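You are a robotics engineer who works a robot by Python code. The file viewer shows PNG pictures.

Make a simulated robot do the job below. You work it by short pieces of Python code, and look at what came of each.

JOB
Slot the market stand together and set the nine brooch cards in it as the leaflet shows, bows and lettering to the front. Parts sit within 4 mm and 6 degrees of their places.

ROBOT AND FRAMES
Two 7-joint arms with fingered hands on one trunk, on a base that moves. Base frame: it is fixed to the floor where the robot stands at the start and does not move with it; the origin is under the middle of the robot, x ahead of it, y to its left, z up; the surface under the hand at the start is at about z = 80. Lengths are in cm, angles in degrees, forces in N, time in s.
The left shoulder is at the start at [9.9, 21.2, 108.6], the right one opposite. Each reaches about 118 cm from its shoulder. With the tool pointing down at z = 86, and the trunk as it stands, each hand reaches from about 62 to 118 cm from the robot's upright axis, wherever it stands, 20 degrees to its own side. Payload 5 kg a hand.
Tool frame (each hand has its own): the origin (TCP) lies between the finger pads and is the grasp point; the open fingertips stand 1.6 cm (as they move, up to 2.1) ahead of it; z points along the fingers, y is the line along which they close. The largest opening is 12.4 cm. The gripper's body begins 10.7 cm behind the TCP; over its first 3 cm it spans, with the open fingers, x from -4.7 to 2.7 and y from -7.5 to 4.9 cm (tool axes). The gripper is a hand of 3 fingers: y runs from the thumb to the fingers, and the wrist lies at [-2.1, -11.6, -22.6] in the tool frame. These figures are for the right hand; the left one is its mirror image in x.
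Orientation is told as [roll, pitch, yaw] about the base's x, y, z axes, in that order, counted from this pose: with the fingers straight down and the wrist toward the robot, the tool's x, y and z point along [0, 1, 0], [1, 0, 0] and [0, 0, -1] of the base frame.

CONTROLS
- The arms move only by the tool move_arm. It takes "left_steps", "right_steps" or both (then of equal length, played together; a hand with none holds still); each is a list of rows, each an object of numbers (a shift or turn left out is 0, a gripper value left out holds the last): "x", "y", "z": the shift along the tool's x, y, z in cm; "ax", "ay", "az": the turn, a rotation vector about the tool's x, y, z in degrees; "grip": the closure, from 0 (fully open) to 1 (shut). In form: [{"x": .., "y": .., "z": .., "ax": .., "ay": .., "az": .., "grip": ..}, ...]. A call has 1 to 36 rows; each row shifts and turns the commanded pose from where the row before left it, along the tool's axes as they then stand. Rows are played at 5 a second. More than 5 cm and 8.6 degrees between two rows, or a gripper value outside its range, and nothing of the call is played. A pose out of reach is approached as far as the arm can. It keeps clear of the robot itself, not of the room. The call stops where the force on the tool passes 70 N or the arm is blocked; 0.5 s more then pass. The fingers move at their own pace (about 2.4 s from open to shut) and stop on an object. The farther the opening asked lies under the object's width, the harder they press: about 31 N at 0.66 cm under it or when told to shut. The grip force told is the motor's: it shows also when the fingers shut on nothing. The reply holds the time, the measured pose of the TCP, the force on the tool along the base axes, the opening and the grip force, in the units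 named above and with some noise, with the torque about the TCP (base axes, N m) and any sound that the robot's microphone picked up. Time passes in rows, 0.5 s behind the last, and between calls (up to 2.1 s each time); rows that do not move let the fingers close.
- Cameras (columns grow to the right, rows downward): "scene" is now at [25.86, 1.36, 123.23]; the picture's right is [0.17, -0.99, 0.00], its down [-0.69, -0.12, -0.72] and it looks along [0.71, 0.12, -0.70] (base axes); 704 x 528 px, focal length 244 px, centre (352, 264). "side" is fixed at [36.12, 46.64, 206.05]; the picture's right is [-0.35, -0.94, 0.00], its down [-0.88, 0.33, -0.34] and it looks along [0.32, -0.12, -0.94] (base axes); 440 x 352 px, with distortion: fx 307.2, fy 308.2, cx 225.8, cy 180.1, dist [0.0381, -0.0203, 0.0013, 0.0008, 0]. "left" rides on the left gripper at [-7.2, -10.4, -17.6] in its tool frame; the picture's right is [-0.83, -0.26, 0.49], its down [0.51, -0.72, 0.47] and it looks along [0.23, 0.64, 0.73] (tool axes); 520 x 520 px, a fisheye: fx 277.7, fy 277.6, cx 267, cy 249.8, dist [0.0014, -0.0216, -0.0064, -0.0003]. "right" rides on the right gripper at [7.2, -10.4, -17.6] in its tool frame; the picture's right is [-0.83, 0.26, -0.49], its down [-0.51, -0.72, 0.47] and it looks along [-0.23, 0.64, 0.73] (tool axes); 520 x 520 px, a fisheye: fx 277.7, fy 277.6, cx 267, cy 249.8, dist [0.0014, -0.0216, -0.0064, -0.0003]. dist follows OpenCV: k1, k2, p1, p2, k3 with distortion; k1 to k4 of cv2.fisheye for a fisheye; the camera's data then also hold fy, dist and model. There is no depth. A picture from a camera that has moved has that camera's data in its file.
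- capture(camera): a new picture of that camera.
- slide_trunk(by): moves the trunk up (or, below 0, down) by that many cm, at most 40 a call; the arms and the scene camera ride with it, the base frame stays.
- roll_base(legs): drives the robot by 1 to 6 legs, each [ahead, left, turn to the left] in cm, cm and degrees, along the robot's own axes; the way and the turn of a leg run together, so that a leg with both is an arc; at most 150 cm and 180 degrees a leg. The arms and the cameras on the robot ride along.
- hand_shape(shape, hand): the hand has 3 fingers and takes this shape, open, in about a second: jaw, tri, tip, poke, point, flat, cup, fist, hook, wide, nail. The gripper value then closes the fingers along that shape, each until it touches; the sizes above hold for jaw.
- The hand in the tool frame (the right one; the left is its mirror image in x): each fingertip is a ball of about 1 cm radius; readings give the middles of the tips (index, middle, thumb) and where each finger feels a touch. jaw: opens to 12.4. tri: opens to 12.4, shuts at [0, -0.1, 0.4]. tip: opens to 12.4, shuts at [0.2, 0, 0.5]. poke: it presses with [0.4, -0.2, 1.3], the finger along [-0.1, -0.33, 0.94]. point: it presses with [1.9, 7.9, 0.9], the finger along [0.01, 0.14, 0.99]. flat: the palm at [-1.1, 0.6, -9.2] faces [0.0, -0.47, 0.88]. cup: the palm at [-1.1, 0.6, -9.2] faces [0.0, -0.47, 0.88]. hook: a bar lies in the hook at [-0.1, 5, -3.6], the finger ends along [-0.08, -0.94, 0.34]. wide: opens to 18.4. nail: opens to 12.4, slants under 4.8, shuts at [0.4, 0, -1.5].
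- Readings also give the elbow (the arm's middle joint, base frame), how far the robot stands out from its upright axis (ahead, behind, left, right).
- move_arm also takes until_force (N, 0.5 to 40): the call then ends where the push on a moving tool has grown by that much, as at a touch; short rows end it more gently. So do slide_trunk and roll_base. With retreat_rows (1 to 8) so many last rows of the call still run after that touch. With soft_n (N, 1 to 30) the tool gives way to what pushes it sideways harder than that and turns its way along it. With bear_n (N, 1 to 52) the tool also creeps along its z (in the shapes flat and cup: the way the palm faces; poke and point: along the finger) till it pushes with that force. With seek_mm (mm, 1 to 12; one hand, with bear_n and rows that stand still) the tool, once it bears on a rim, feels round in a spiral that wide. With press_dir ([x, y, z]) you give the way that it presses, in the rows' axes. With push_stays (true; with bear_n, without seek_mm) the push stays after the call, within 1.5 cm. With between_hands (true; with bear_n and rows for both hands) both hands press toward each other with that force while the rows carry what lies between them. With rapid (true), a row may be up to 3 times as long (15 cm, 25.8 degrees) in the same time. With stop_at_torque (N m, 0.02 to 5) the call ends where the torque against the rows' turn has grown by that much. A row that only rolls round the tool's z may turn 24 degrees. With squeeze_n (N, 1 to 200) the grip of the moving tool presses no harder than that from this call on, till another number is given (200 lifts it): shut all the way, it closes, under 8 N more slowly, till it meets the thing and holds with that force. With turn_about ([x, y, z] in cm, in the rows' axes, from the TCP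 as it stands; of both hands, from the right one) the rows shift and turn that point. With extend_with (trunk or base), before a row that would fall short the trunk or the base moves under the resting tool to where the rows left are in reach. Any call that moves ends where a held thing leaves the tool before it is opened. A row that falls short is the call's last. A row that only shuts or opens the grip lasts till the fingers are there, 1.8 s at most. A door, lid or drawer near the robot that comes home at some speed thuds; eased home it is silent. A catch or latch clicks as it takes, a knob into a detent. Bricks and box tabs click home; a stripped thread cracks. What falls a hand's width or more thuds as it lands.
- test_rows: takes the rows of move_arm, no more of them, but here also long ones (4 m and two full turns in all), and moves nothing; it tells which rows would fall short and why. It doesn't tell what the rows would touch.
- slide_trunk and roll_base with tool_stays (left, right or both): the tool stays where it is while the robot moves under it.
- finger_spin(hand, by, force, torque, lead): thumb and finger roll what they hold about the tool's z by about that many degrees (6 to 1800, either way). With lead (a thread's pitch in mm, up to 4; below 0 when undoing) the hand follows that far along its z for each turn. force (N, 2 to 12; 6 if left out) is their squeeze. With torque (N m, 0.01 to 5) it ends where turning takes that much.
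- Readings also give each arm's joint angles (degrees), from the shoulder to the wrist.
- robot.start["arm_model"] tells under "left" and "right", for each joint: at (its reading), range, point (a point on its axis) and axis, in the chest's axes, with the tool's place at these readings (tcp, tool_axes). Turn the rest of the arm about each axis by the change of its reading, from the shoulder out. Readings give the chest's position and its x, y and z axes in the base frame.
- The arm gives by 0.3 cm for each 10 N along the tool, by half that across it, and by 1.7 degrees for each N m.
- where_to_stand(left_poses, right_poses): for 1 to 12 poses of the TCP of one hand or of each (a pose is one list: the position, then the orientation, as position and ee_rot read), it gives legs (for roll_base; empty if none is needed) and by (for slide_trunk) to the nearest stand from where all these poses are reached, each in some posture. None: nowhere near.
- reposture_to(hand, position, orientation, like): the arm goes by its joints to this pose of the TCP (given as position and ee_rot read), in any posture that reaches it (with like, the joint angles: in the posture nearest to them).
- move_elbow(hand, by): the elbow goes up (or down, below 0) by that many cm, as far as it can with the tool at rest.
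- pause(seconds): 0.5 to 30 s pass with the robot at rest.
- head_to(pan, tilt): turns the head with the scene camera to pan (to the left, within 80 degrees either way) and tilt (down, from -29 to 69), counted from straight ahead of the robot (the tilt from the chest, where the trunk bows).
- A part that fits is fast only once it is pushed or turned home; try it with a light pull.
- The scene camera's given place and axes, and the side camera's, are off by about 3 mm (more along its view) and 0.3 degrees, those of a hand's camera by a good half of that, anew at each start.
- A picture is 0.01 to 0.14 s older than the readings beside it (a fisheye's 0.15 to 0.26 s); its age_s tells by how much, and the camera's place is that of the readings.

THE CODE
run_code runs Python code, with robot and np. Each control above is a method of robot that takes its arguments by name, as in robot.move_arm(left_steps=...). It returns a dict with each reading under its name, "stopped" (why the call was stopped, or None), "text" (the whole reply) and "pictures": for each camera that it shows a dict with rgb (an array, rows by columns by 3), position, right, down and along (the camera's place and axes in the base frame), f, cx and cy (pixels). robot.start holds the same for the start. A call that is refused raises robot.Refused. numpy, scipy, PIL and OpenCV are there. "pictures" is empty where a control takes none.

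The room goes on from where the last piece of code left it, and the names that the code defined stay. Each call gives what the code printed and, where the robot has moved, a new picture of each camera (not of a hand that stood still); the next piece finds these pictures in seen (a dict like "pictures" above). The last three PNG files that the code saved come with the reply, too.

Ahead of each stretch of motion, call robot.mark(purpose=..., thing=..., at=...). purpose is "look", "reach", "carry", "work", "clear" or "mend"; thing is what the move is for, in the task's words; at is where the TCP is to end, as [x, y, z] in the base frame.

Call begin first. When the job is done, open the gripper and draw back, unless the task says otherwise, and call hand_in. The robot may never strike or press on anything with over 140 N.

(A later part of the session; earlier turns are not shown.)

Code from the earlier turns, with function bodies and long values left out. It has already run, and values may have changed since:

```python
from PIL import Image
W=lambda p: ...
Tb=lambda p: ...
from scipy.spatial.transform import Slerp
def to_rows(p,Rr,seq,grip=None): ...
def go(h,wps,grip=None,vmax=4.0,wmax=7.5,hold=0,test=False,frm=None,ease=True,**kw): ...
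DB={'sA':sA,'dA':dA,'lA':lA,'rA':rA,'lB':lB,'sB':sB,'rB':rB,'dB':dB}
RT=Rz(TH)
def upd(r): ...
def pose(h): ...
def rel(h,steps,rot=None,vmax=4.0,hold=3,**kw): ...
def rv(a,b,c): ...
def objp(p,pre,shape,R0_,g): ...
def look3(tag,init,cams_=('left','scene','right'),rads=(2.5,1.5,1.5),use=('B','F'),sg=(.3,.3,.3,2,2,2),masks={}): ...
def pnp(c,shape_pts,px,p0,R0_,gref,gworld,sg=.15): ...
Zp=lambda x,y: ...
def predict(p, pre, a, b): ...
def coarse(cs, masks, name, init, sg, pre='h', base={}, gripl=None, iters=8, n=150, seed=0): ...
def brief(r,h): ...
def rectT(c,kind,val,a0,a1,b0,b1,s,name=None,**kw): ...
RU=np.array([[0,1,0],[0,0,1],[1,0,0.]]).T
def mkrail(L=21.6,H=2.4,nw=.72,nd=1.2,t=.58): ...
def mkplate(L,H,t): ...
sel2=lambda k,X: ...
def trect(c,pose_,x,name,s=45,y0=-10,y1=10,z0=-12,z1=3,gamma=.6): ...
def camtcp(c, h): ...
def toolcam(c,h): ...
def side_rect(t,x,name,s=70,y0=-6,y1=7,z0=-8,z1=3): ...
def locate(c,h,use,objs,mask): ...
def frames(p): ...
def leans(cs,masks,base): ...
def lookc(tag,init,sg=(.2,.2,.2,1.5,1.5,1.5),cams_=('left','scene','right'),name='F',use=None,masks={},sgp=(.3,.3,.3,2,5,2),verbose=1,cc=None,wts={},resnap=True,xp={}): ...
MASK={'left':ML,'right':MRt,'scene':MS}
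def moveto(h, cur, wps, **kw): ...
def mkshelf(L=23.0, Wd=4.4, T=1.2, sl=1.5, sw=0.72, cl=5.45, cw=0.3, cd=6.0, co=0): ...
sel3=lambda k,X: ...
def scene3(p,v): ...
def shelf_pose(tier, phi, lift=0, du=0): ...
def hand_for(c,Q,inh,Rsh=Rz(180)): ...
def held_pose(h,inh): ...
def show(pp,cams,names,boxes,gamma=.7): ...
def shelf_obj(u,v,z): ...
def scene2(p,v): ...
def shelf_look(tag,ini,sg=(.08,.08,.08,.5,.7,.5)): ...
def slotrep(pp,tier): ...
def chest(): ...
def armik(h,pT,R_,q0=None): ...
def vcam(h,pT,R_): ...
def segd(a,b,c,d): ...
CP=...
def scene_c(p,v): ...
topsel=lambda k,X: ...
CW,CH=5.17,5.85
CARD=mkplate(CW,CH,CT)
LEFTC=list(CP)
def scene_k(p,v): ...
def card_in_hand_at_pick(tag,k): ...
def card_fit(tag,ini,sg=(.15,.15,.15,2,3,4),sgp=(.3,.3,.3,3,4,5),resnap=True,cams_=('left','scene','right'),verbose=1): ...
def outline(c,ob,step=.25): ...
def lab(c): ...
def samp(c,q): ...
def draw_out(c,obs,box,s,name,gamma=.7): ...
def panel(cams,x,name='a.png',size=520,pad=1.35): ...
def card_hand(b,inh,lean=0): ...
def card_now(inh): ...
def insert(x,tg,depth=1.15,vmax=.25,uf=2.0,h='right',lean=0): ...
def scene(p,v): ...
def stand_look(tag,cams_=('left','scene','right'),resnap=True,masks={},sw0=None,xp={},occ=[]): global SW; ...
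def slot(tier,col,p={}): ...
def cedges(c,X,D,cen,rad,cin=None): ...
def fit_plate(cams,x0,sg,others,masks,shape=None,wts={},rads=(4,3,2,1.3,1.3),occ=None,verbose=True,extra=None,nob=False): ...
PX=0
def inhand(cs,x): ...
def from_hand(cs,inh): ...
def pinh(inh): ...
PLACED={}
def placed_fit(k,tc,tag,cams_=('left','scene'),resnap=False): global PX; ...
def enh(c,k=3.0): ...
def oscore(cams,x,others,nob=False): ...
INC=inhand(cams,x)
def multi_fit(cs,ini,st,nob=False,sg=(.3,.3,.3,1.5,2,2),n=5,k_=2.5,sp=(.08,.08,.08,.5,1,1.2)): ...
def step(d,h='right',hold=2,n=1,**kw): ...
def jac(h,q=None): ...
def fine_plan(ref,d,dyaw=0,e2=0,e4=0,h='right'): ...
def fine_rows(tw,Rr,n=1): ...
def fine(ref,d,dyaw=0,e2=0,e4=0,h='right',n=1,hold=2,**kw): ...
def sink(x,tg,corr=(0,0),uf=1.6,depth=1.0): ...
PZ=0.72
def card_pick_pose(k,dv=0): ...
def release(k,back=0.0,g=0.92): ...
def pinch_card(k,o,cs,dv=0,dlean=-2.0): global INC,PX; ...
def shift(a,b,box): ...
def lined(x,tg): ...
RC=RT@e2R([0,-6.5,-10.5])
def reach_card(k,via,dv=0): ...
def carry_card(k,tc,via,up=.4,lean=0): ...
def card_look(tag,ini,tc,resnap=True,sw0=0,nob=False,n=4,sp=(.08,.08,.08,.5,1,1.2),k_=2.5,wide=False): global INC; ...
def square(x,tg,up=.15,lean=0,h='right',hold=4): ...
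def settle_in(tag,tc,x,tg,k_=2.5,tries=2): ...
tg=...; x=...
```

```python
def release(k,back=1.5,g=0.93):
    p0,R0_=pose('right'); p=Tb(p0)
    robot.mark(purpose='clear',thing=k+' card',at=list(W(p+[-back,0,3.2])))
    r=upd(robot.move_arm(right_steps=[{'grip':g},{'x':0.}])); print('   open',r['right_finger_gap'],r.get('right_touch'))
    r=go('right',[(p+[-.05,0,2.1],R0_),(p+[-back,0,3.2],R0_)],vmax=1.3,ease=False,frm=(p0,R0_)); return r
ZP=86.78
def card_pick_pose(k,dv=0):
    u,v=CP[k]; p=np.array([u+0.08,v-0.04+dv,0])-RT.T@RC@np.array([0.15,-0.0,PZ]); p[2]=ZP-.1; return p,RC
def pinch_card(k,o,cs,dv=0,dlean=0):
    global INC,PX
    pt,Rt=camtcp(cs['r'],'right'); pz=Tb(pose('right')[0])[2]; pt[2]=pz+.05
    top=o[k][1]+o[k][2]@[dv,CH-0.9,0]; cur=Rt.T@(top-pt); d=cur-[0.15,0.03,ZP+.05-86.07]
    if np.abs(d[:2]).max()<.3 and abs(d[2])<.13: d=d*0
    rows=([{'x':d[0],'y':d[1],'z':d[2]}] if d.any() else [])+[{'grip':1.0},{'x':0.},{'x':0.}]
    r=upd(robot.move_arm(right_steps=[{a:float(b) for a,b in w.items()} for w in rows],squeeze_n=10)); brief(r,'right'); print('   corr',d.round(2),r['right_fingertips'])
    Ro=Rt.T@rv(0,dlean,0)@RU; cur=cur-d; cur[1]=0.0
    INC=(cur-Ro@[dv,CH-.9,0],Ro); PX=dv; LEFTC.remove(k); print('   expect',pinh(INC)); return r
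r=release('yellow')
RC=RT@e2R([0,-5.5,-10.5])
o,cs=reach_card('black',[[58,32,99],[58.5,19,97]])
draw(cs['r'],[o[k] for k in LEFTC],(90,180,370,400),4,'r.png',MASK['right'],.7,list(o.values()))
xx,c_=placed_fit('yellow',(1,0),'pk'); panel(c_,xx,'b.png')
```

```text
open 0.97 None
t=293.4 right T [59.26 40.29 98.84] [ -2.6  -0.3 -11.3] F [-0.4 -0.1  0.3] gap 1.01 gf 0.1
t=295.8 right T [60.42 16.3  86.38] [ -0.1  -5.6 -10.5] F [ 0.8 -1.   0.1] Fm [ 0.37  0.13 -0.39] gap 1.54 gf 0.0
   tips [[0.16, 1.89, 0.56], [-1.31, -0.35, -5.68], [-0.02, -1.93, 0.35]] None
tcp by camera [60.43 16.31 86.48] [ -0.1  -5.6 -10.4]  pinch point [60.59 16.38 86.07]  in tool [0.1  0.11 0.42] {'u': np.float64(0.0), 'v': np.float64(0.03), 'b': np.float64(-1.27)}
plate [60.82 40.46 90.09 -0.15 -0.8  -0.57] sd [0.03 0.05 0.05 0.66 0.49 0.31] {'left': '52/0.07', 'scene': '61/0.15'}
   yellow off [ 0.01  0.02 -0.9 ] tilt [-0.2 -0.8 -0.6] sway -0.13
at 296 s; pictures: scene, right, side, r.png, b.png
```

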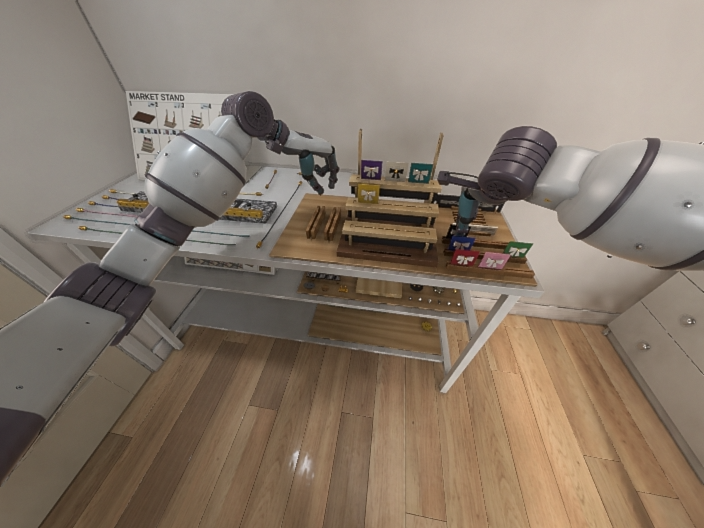

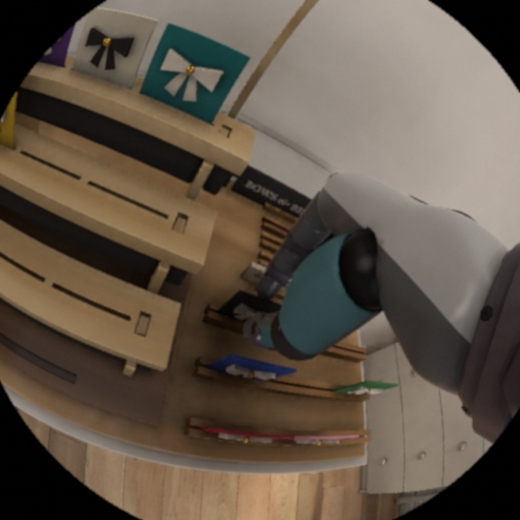

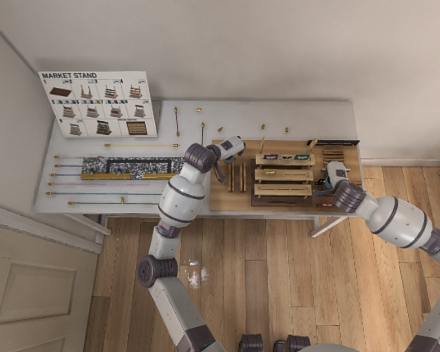

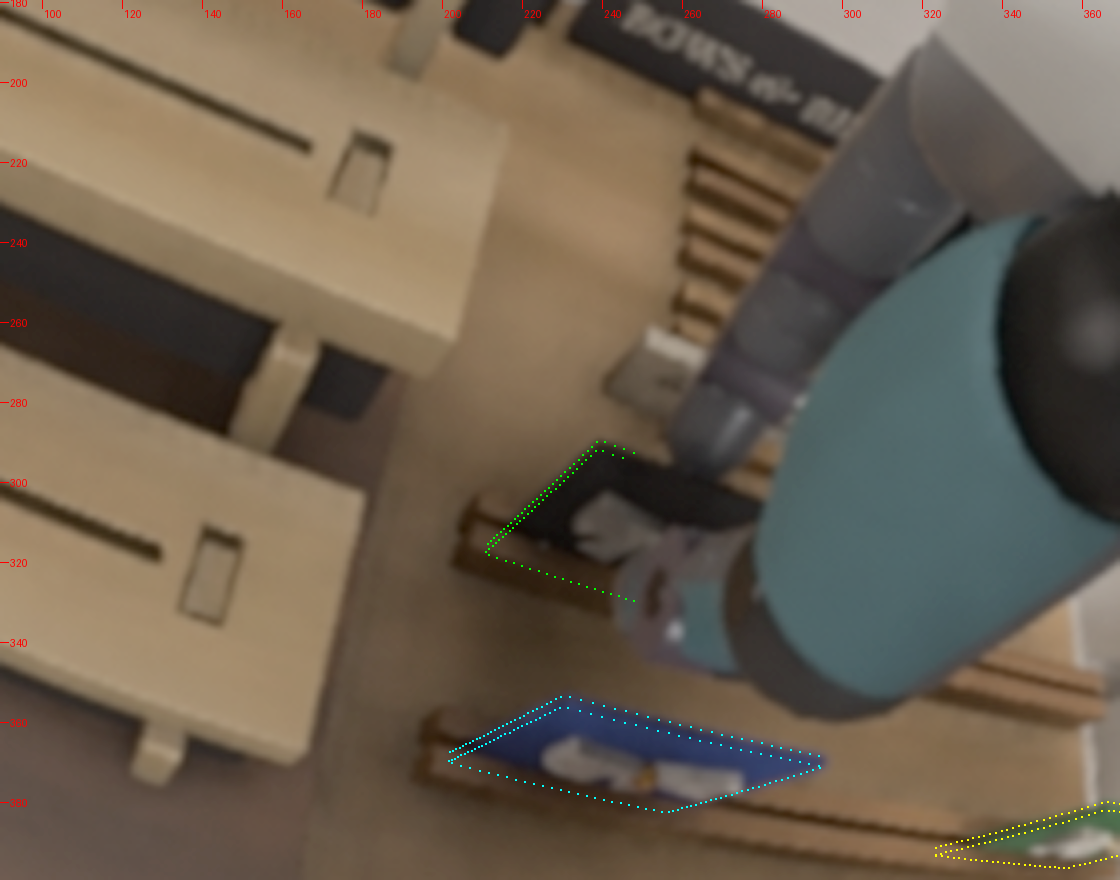

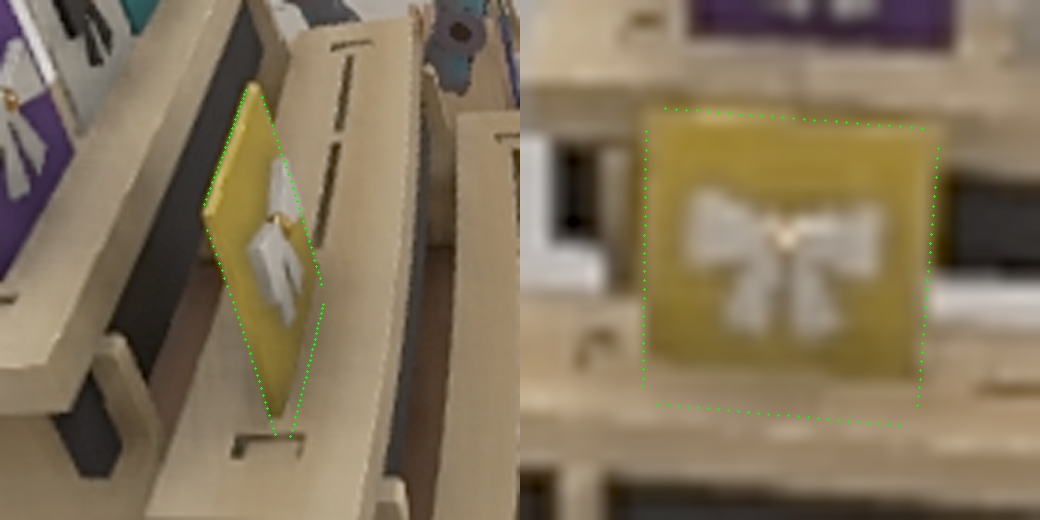

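```python
r=pinch_card('black',o,cs)
r=carry_card('black',(1,1),lambda pH:[[59.3,19,97.6],[58.7,27,98.6],pH+[-1.2,-1.2,1.4]],up=.5)
x,cams,tg,p1=card_look('bk1',None,(1,1),n=3,wide=True,k_=1.5)
```

```text
t=297.5 right T [60.5  16.35 86.95] [ -0.1  -5.6 -10.5] F [ 0.6  0.2 -0.6] Fm [0.   0.13 0.22] gap 0.09 gf 9.7
    {'right_touch': [[0.24, 0.17, 0.38], None, [0.03, -0.16, 0.37]]}
   corr [-0.05  0.09 -0.39] [[0.3, 0.77, 0.53], [-1.26, -0.41, -6.4], [0.03, -0.86, 0.27]]
   expect [ 0.16 -0.49  5.69] [ -0.1  -5.6 -10.4]
t=298.5 right T [60.59 16.35 88.83] [ -0.1  -5.6 -10.4] F [-0.6 -0.4 -0.8] gap 0.09 gf 10.0
    {'right_touch': [[0.21, 0.25, 0.37], None, [0.09, -0.12, 0.37]]}
t=301.2 right T [60.99 34.15 97.62] [ -0.2  -5.6 -10.4] F [ 0.4  0.6 -0.2] Fm [-0.05 -0.02 -0.29] gap 0.08 gf 10.2
    {'right_touch': [[0.23, 0.2, 0.38], None, [0.11, -0.12, 0.37]]}
   predicted [ 0.31 -0.05  0.91 -0.09  0.07 -0.03]
   wide [1412, 1414, 1413, 1412, 1348, 1347, 965, 964, 1424, 1421]
       1424 [ 0.22 -0.02  0.98  0.62  0.95  1.23]
       1427 [ 0.22 -0.02  0.99  0.5   0.99  1.29]
       1427 [ 0.22 -0.01  0.99  0.61  0.99  1.3 ]
   off target [ 0.22 -0.01  0.99  0.61  0.99  1.3 ] sway -0.1 tcp [61.01 34.27 97.6 ] in hand [ 0.18 -0.57  5.6 ] [ -0.6  -6.7 -11.7]
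at 301 s; pictures: scene, right, side, a.png
```

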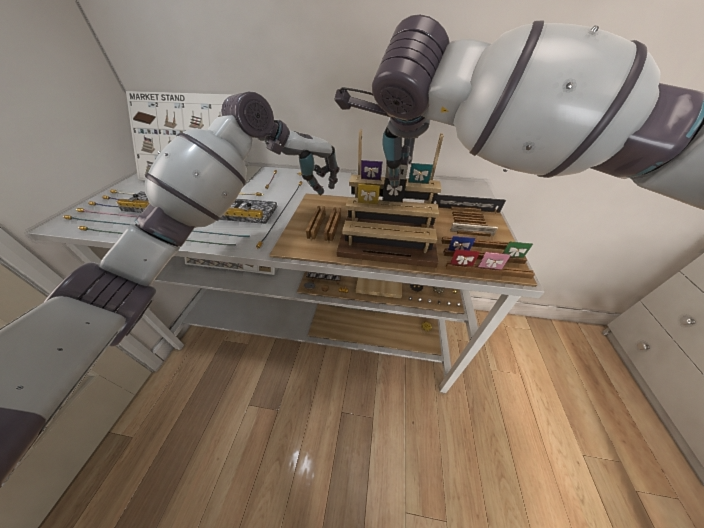

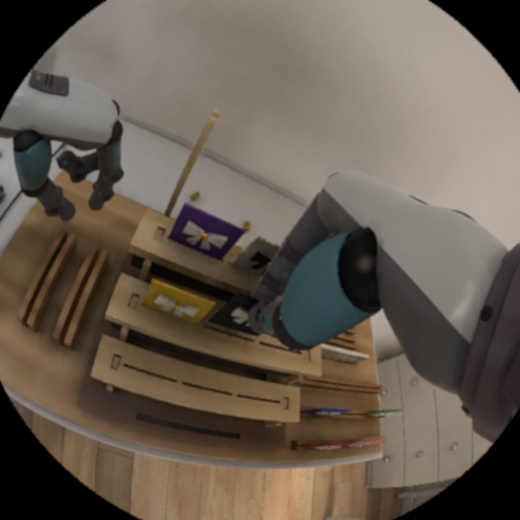

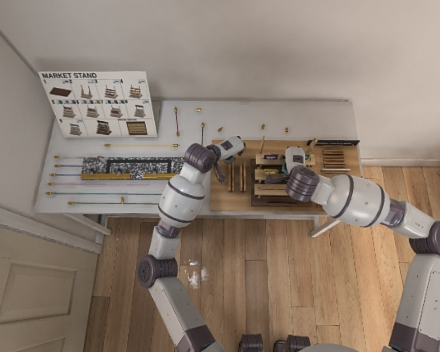

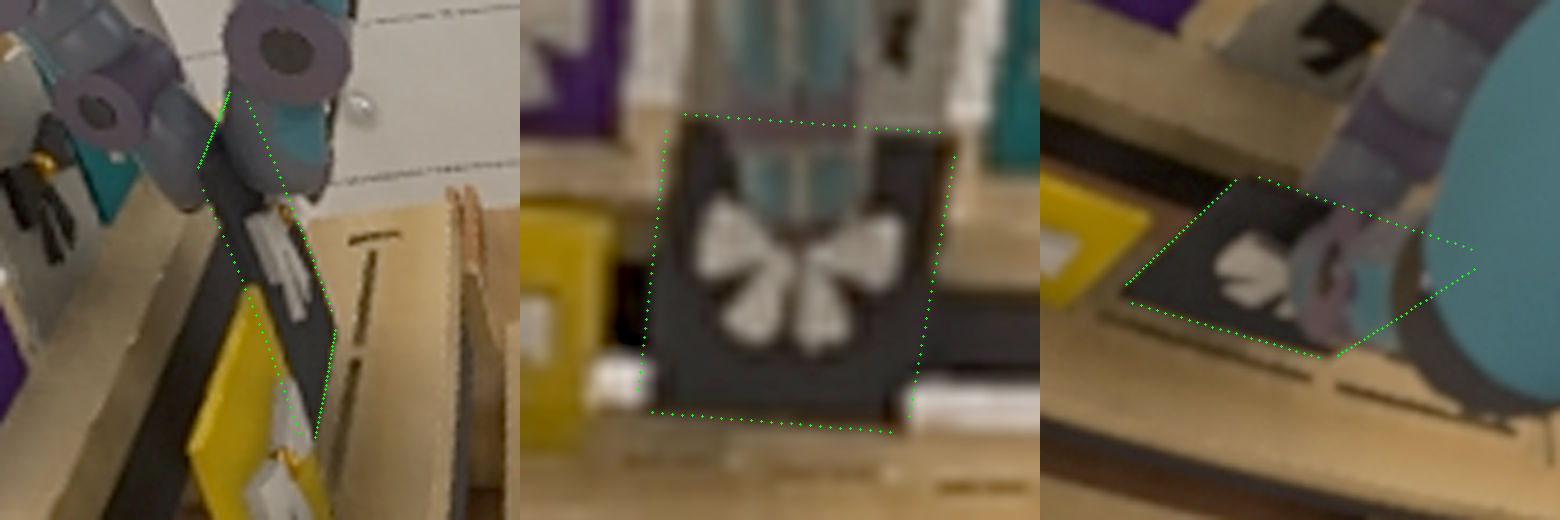

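```python
def approach(x,tg,up=.14,h='right',lean=0,hold=4):
    ref=np.array(x[:3]); Q=rv(0,-lean,0)@rv(*x[3:]).T
    p0,Rr=pose(h); pt=Tb(p0); R1=RT@Q@RT.T@Rr; new=tg+[0,0,up+.25]+Q@(pt-ref)
    ang=np.degrees(Rot.from_matrix(Q).magnitude()); L=np.linalg.norm((new-pt)*[1,1,.3])+ang*.2; n=int(np.clip(np.ceil(L/.2)+1,3,9))
    w=np.minimum(1,.5**np.arange(-n+3,3.)); w[0]*=.7; s=np.cumsum(w)/w.sum(); sz=np.arange(1,n+1)/n; sl=Slerp([0,1],Rot.from_matrix(np.array([Rr,R1])))
    seq=[(W(pt+(new-pt)*[min(a,1),min(a,1),b]),sl(min(a,1)).as_matrix()) for a,b in zip(s,sz)]+[(W(new-[0,0,.25]),R1)]; print('   step',(new-pt).round(2),n)
    r=upd(robot.move_arm(**{h+'_steps':to_rows(p0,Rr,seq,None)+[{'x':0.}]*hold})); brief(r,h); return r
INB=INC
r=approach(x,tg)
x,cams,tg,p1=card_look('bk2',None,(1,1),n=3,k_=1.5,nob=True)
```

```text
step [-0.32  0.08 -0.59] 5
t=303.3 right T [60.49 34.21 96.45] [ -0.4  -6.3 -11.3] F [ 0.4  0.3 -0.1] Fm [ 0.37 -0.04  0.18] gap 0.06 gf 9.6
    {'right_touch': [[0.18, 0.19, 0.4], None, [0.22, -0.08, 0.39]]}
   predicted [-0.21 -0.07 -0.09  0.24  0.37  0.32]
       1279 [-0.05 -0.08 -0.13  0.91 -1.12  0.32]
       1047 [-0.24  0.05 -0.24  1.92  1.38  1.97]
       1206 [-0.24  0.14  0.    1.88 -0.48  2.76]
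   off target [-0.05 -0.08 -0.13  0.91 -1.12  0.32] sway -0.1 tcp [60.51 34.27 96.53] in hand [ 0.19 -0.41  5.66] [ -1.6  -5.3 -11.6]
at 303 s; pictures: scene, right, side, a.png
```

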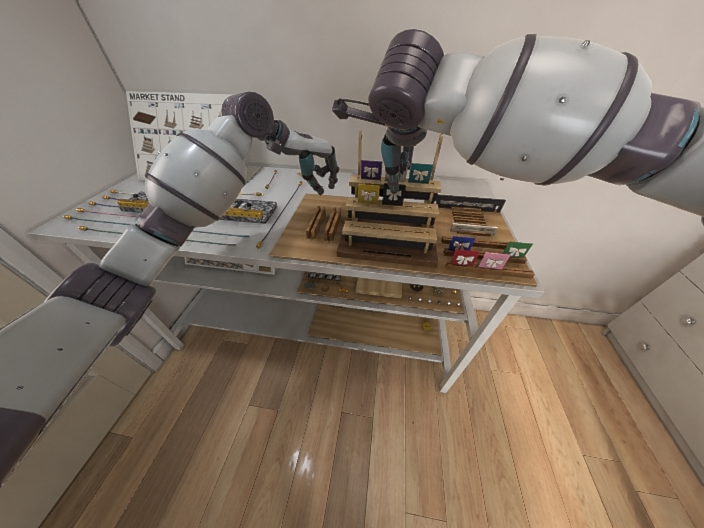

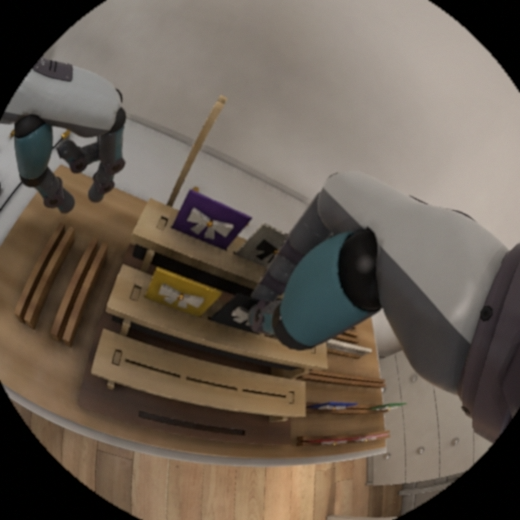

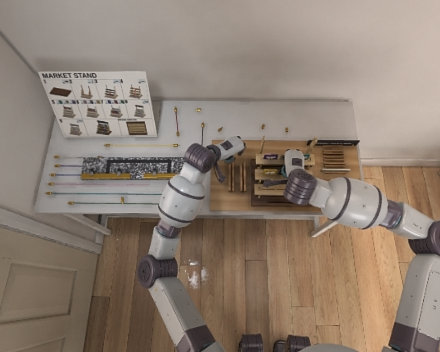

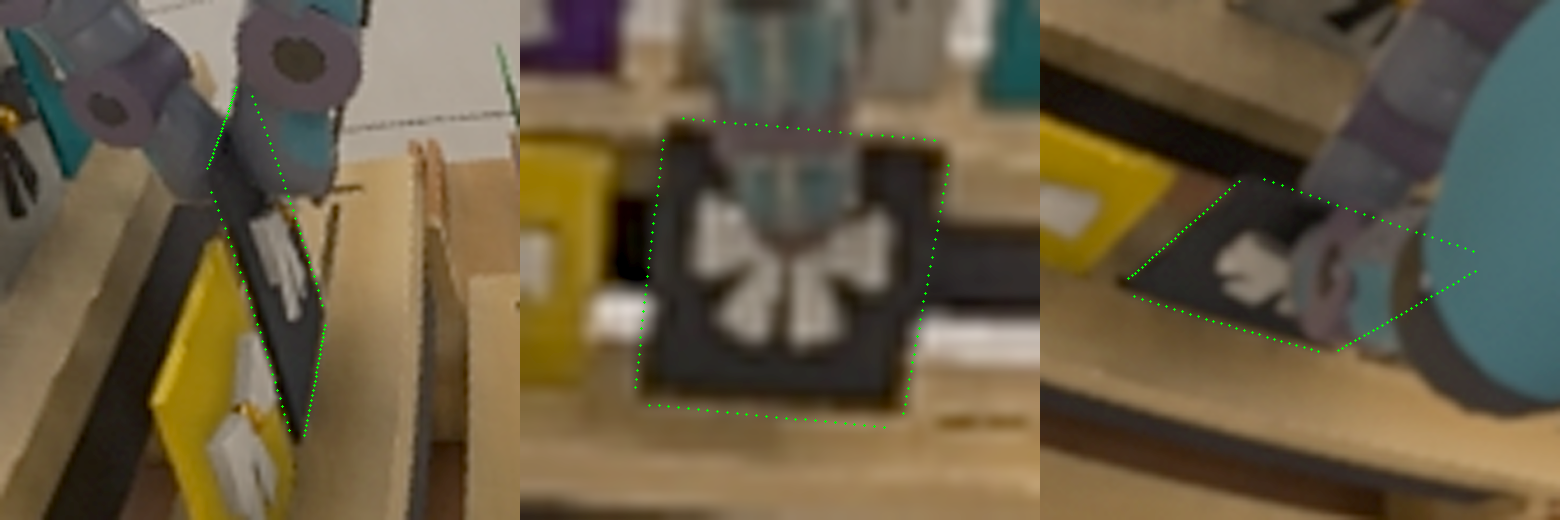

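```python
a=zoom(DB['rbk1'],(195,285,275,345),9,None,grid=10,gamma=.6); b=zoom(DB['rbk2'],(195,285,275,345),9,None,grid=10,gamma=.6)
im=Image.new('RGB',(1440,540)); im.paste(a,(0,0)); im.paste(b,(720,0)); im.save('a.png')
o=scene(p1,'')
draw(cams['left'],[o['S1']],(385,85,440,170),12,'b.png',None,.6,[o['S1']])
draw(cams['right'],[o['S1']],(195,285,275,345),12,'c.png',None,.6,[o['S1']])
```

```text
at 303 s; pictures: a.png, b.png, c.png
```

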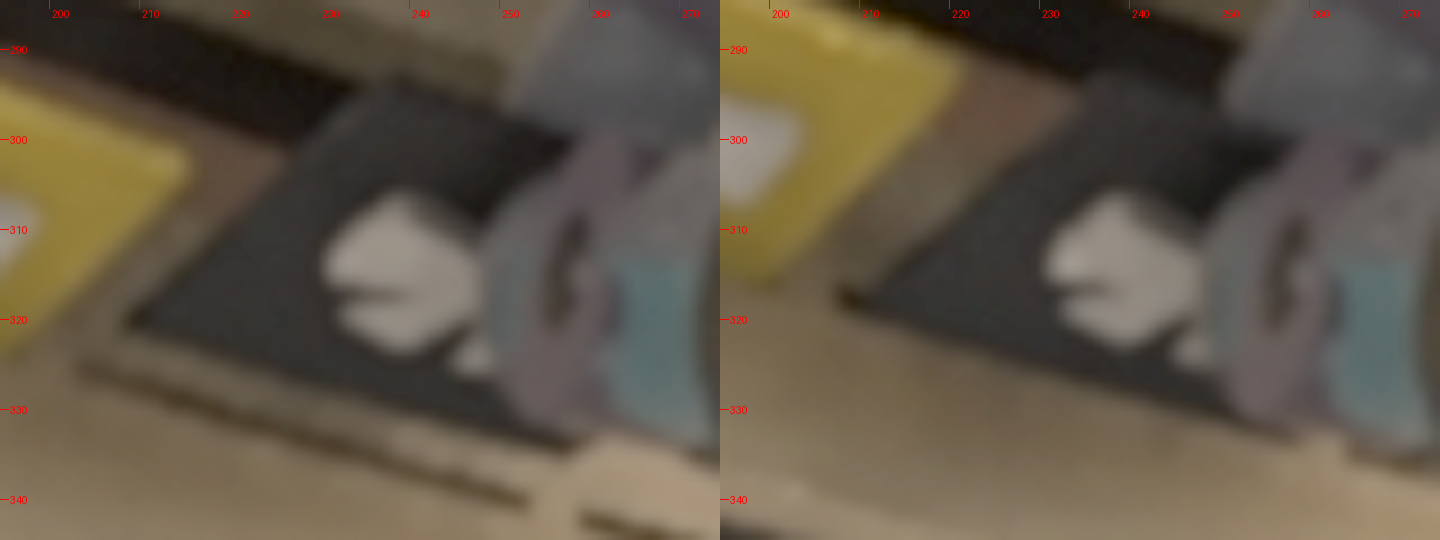

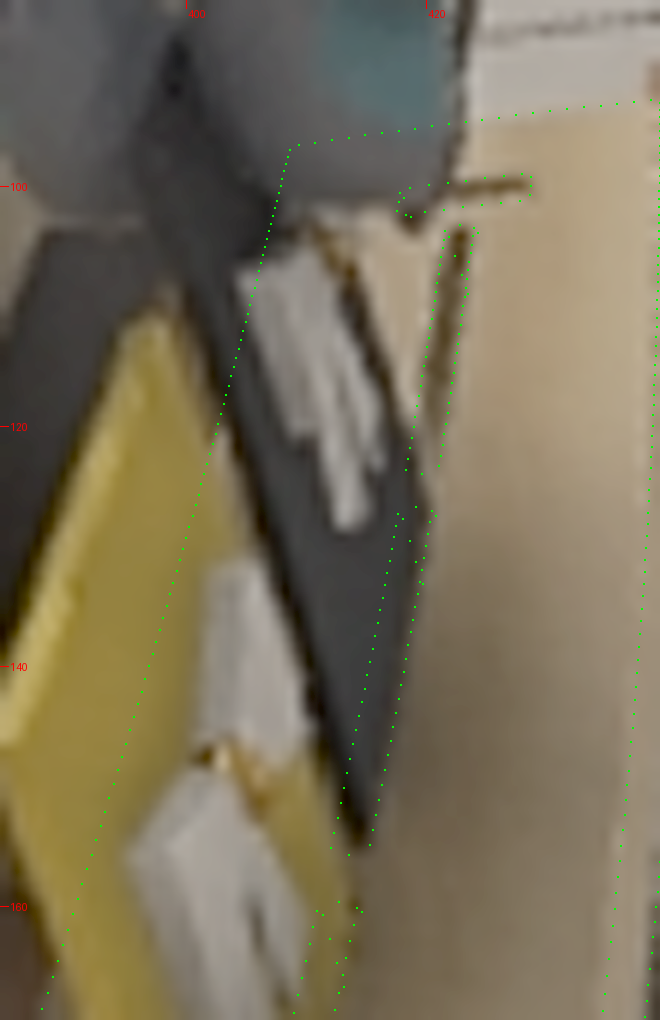

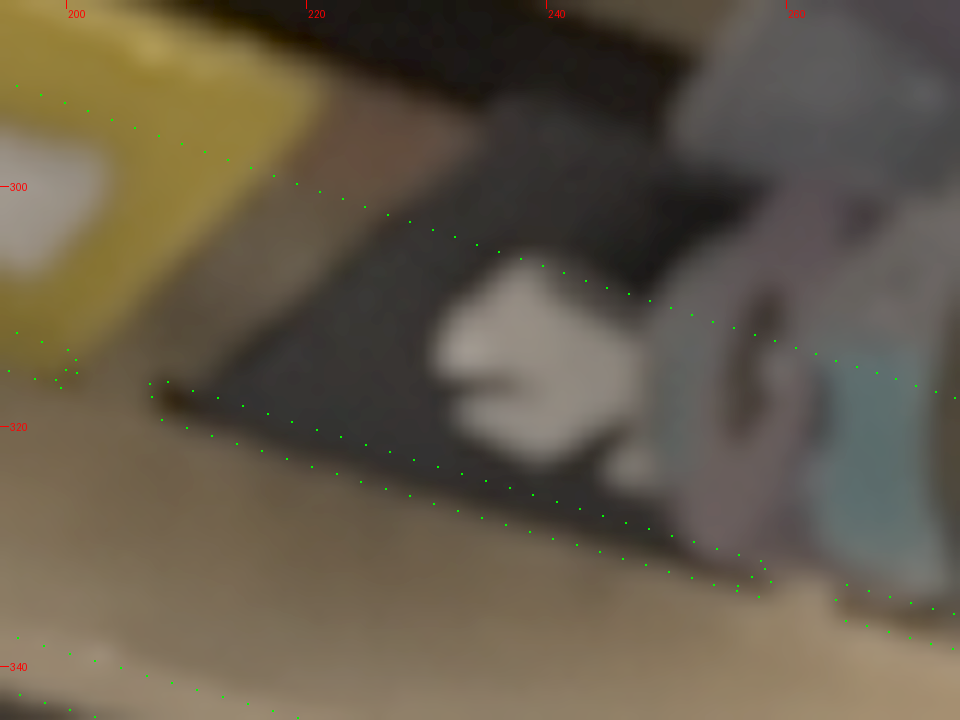

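```python
r=rel('right',[[0.08,0.03,-0.3],[0.12,0.04,-1.0]],vmax=0.2,hold=2,until_force=1.6,ease=False)
x,cams,tg,p1=card_look('bk3',None,(1,1),n=2,k_=1.5,nob=True)
```

```text
t=305.2 right T [60.64 34.42 95.65] [ -0.3  -6.7 -11.4] F [-0.2  0.3  0.7] gap 0.06 gf 9.7 STOP stopped in row 7 (right hand): the force on the tool changed by as much as was asked; the commanded pose now l
    {'right_touch': [[0.25, 0.2, 0.35], None, [0.17, -0.06, 0.38]]}
   predicted [ 0.13  0.02 -0.94  0.96 -1.58  0.3 ]
       1007 [-0.01  0.04 -0.93  0.82 -0.54  0.51]
       1003 [-0.01  0.04 -0.94  0.82 -0.47  0.56]
   off target [-0.01  0.04 -0.93  0.82 -0.54  0.51] sway -0.06 tcp [60.65 34.36 95.72] in hand [ 0.18 -0.55  5.63] [ -1.2  -6.3 -11.8]
at 305 s; pictures: scene, right, side, a.png
```

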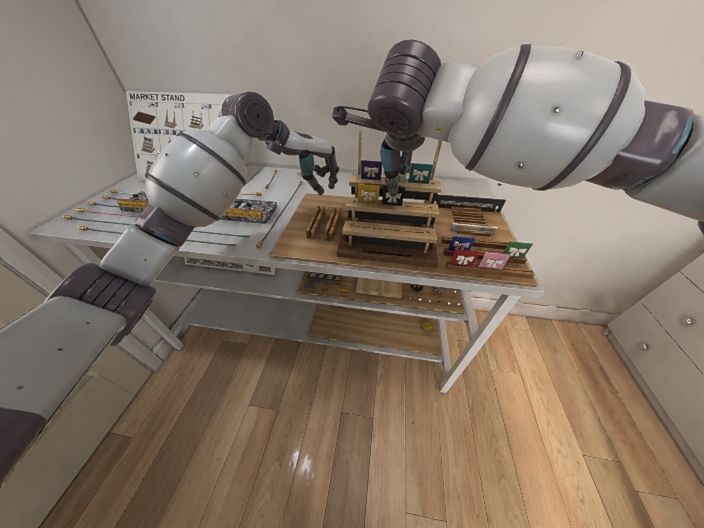

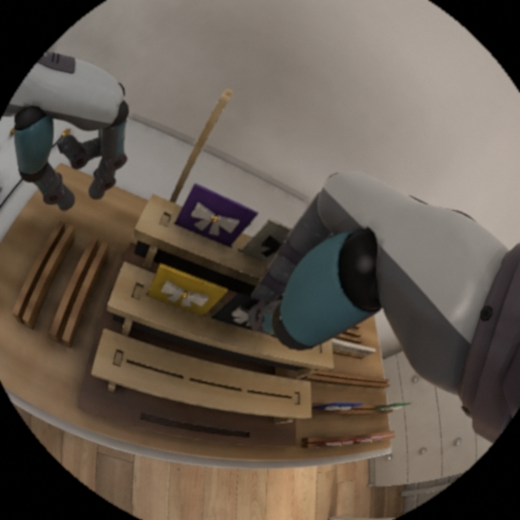

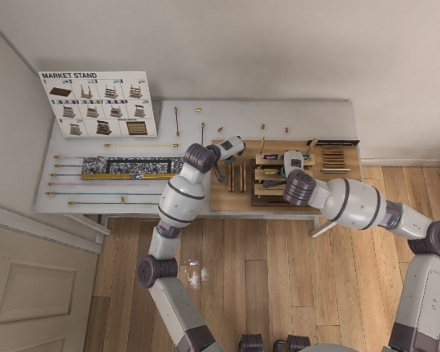

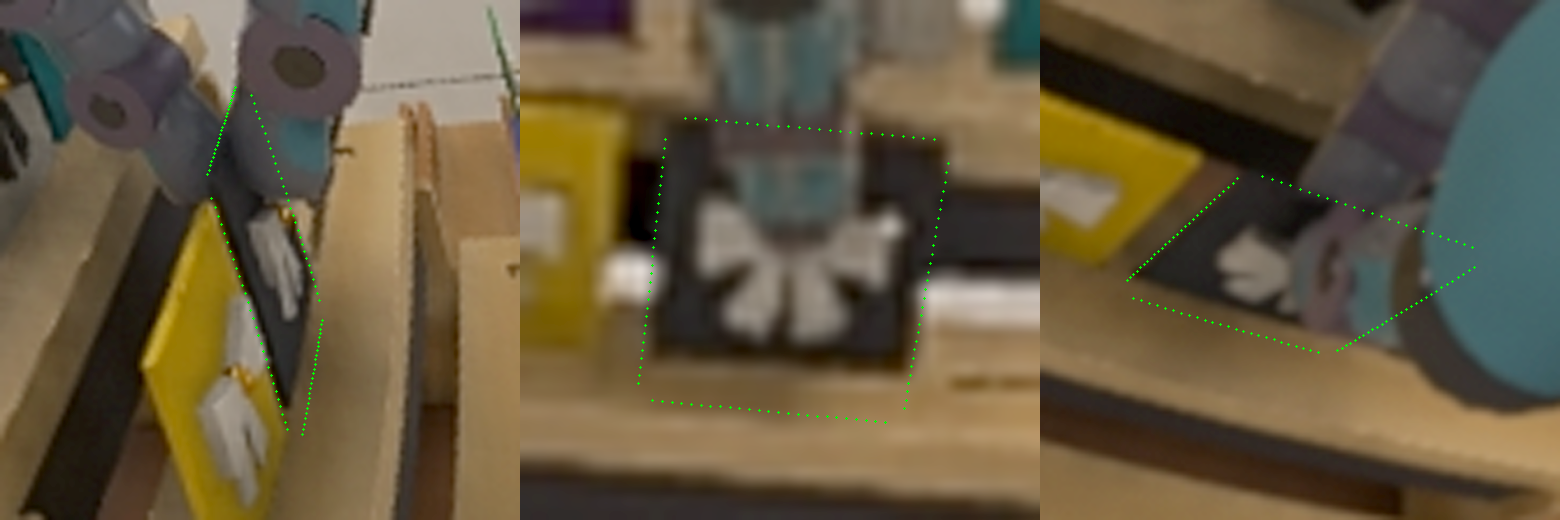

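```python
r=release('black')
o,cs=reach_card('pink',[[57,27,98.6],[53,15,95]])
draw(cs['r'],[o[k] for k in LEFTC],(90,180,370,400),4,'r.png',MASK['right'],.7,list(o.values()))
xx,c_=placed_fit('black',(1,1),'pk'); panel(c_,xx,'b.png')
```

```text
open 1.04 None
t=308.0 right T [59.15 34.24 98.89] [ -0.2  -6.9 -11.5] F [ 0.  -0.1 -0.7] gap 1.05 gf 0.1
t=310.5 right T [50.41  9.6  86.69] [  0.   -5.7 -10.6] F [ 0.   0.5 -0.1] Fm [ 0.31  0.64 -0.55] gap 1.77 gf 0.2
   tips [[0.23, 1.72, 0.51], [-1.35, -0.42, -5.64], [0.08, -1.86, 0.31]] None
tcp by camera [50.48  9.65 86.83] [ -0.   -5.7 -10.6]  pinch point [50.64  9.85 86.07]  in tool [0.23 0.05 0.77] {'u': np.float64(-0.0), 'v': np.float64(-0.02), 'b': np.float64(-0.64)}
plate [60.82 34.44 90.05 -0.03 -3.26  0.1 ] sd [0.03 0.06 0.05 0.73 0.4  0.24] {'left': '58/0.09', 'scene': '48/0.27'}
   black off [ 0.02 -0.   -0.94] tilt [-0.  -3.3  0.1] sway -0.11
at 311 s; pictures: scene, right, side, r.png, b.png
```

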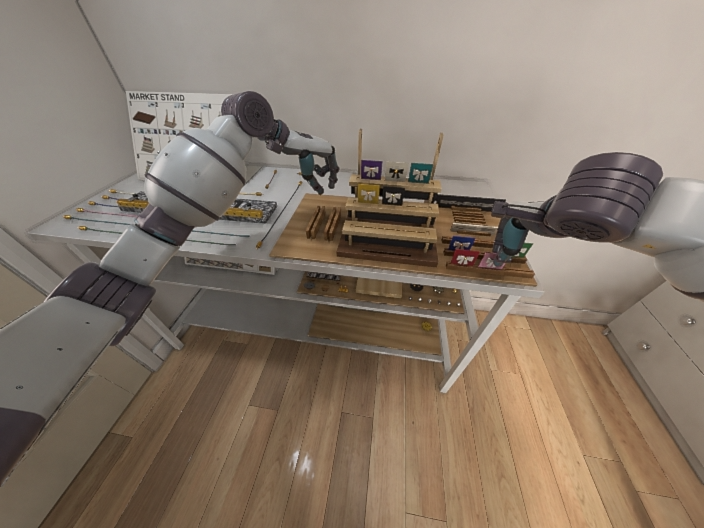

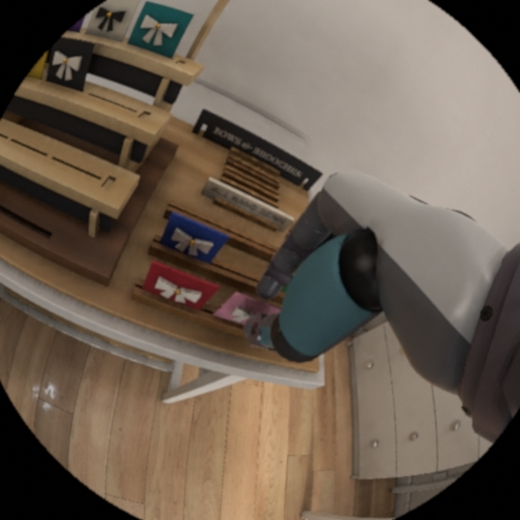

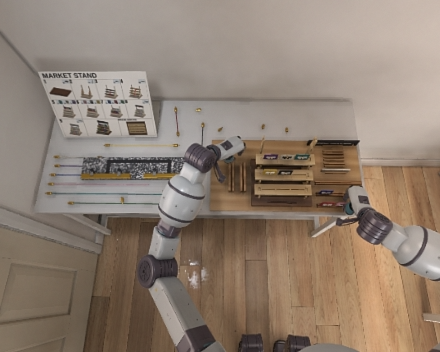

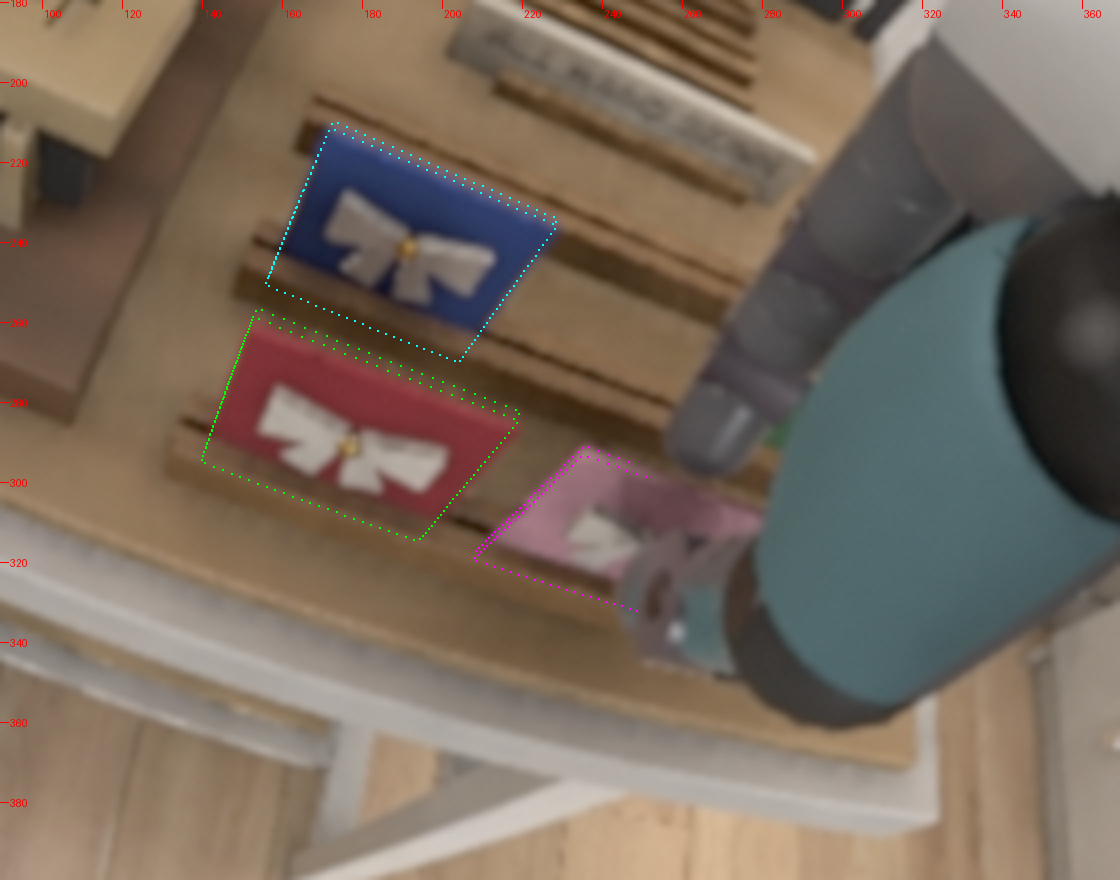

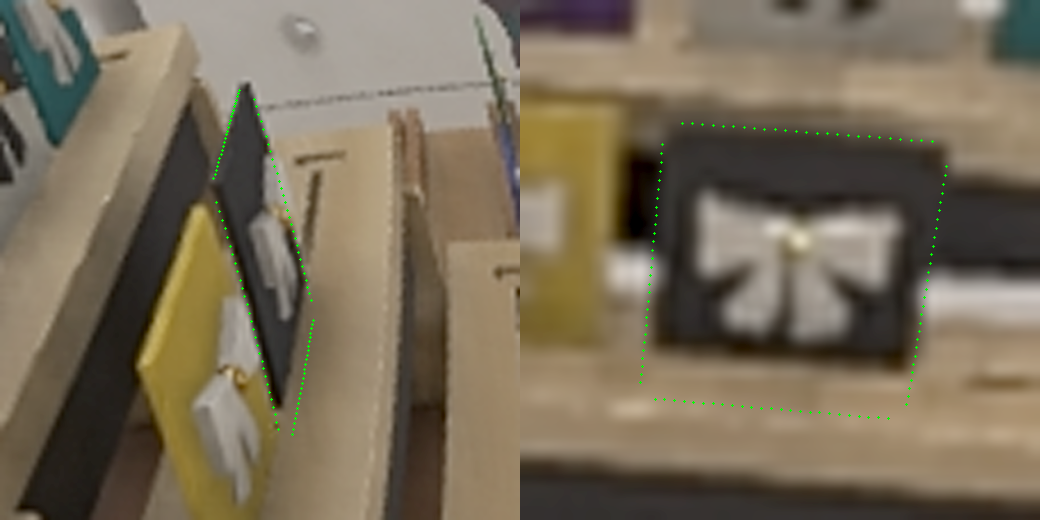

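```python
def pinch_card(k,o,cs,dv=0,drot=(.5,.7,1.0)):
    global INC,PX
    pt,Rt=camtcp(cs['r'],'right'); pz=Tb(pose('right')[0])[2]; pt[2]=pz+.05
    top=o[k][1]+o[k][2]@[dv,CH-0.9,0]; cur=Rt.T@(top-pt); d=cur-[0.15,0.03,ZP+.05-86.07]
    if np.abs(d[:2]).max()<.3 and abs(d[2])<.13: d=d*0
    rows=([{'x':d[0],'y':d[1],'z':d[2]}] if d.any() else [])+[{'grip':1.0},{'x':0.},{'x':0.}]
    r=upd(robot.move_arm(right_steps=[{a:float(b) for a,b in w.items()} for w in rows],squeeze_n=10)); brief(r,'right'); print('   corr',d.round(2),r['right_fingertips'])
    Ro=Rt.T@rv(*drot)@RU; cur=cur-d; cur[1]=0.0; cur[2]=Tb(pose('right')[0])[2]-86.07-.05
    INC=(cur-Ro@[dv,CH-.9,0],Ro); PX=dv; LEFTC.remove(k); print('   expect',pinh(INC)); return r
r=pinch_card('pink',o,cs)
r=carry_card('pink',(1,2),lambda pH:[[54.5,17,97.4],pH+[-2.6,-3.5,2.0]],up=.6)
x,cams,tg,p1=card_look('pi1',None,(1,2),n=3,wide=True,k_=2.0)
```

```text
t=312.6 right T [50.58  9.56 86.65] [  0.   -5.7 -10.7] F [2.8 0.  1.1] Fm [ 1.11 -0.1   0.32] gap 0.01 gf 10.0
    {'right_touch': [[0.16, -0.04, 0.51], None, [0.21, -0.22, 0.37]]}
   corr [ 0.  0. -0.] [[0.38, 0.7, 0.48], [-1.31, -0.51, -6.78], [-0.09, -1.02, 0.39]]
   expect [ 0.27 -0.56  5.45] [ -0.4  -6.5 -11.5]
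t=313.5 right T [50.42  9.53 88.71] [  0.   -5.7 -10.6] F [-0.1 -0.8 -1.1] gap 0.01 gf 9.8
    {'right_touch': [[0.2, 0.0, 0.47], None, [0.13, -0.17, 0.38]]}
t=316.4 right T [60.61 28.31 97.12] [ -0.6  -6.4 -11.6] F [-0.7 -0.1 -0.4] Fm [0.21 0.35 0.03] gap 0.01 gf 10.5
    {'right_touch': [[0.18, 0.0, 0.54], None, [0.11, -0.19, 0.4]]}
   predicted [-0.06  0.08  0.73 -0.29  0.08  0.06]
   wide [1633, 1642, 1610, 1120, 1162, 1120, 1120, 1035, 1630, 1620]
       1642 [-0.26  0.11  0.6  -1.13  0.8   1.73]
       1643 [-0.26  0.1   0.6  -1.27  0.81  1.76]
       1647 [-0.26  0.11  0.62 -1.18  0.88  1.88]
   off target [-0.26  0.11  0.6  -1.13  0.8   1.73] sway -0.07 tcp [60.64 28.34 97.2 ] in hand [ 0.26 -0.77  5.56] [  0.6  -7.  -13.3]
at 316 s; pictures: scene, right, side, a.png
```

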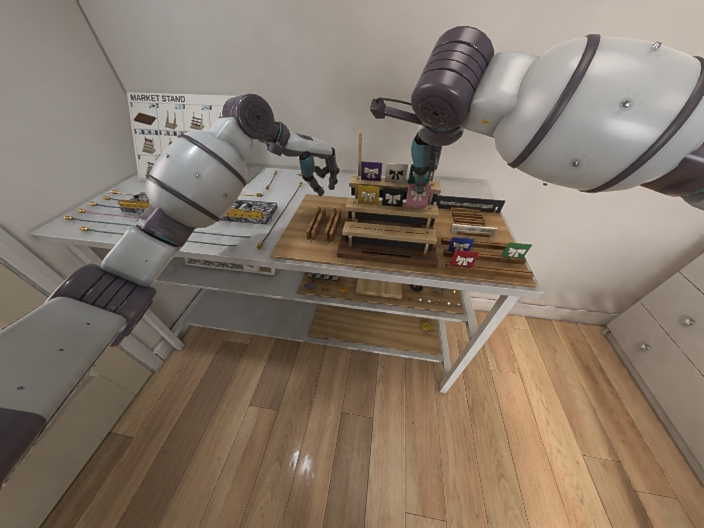

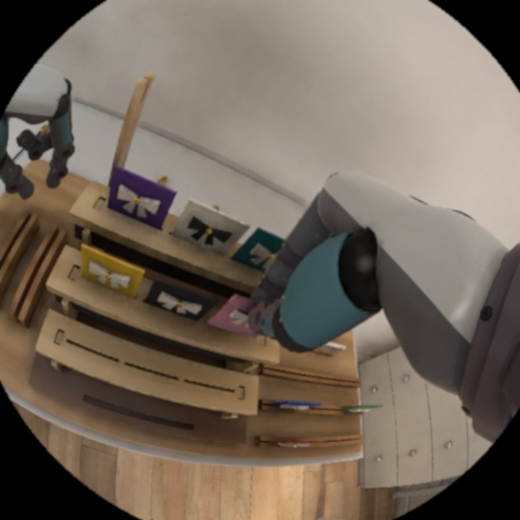

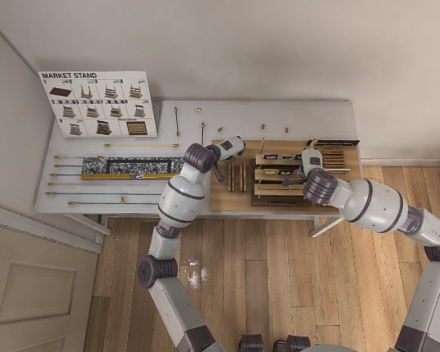

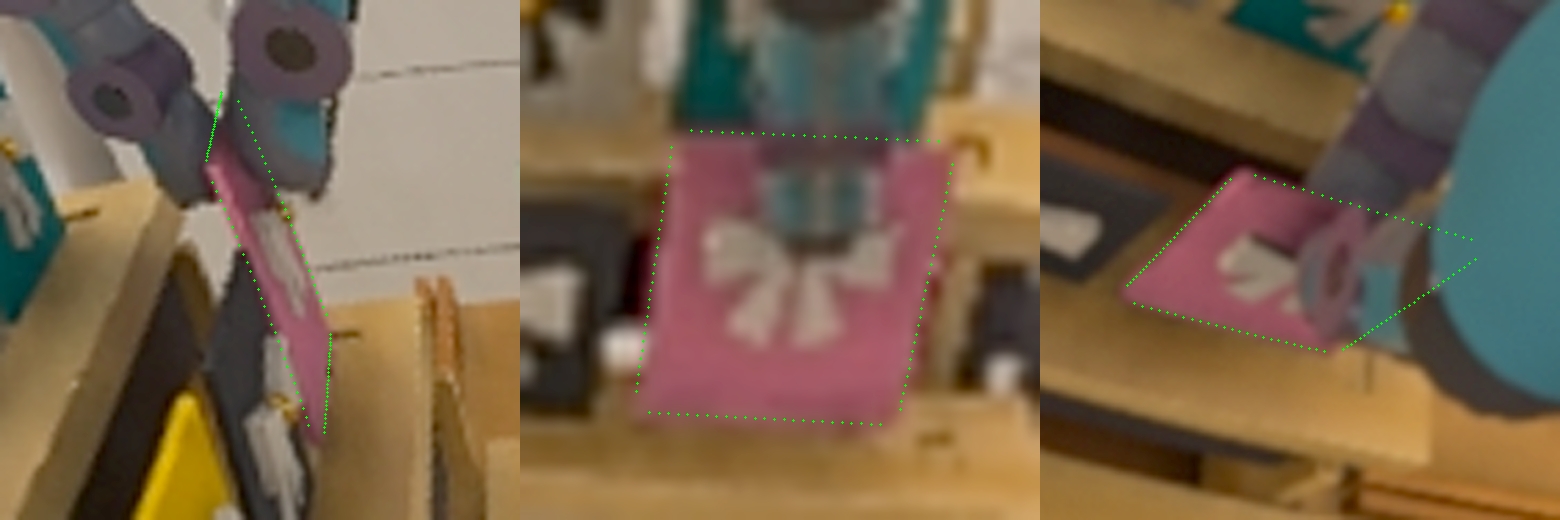

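```python
r=approach(x,tg,up=.2)
x,cams,tg,p1=card_look('pi2',None,(1,2),n=3,k_=2.0)
if lined(x,tg) and x[2]-tg[2]<.3:
    r=sink(x,tg); x,cams,tg,p1=card_look('piz',None,(1,2),nob=True,n=2,k_=2.0)
```

```text
step [ 0.17 -0.22 -0.15] 5
t=318.5 right T [60.84 28.11 96.76] [  0.8  -6.6 -13.5] F [ 0.9  0.  -0.6] Fm [-0.31 -0.16  0.01] gap 0.01 gf 10.2
    {'right_touch': [[0.16, 0.04, 0.54], None, [0.14, -0.21, 0.41]]}
   predicted [0.04 0.09 0.23 0.23 0.27 0.02]
       1414 [ 0.1   0.09  0.18  0.07 -0.18 -0.91]
       1414 [ 0.08  0.09  0.18 -0.18  0.15 -0.5 ]
       1417 [ 0.09  0.1   0.19  0.16 -0.12 -0.87]
   off target [ 0.1   0.09  0.18  0.07 -0.18 -0.91] sway -0.08 tcp [60.87 28.2  96.82] in hand [ 0.27 -0.72  5.62] [  0.6  -6.5 -12.4]
at 319 s; pictures: scene, right, side, a.png
```

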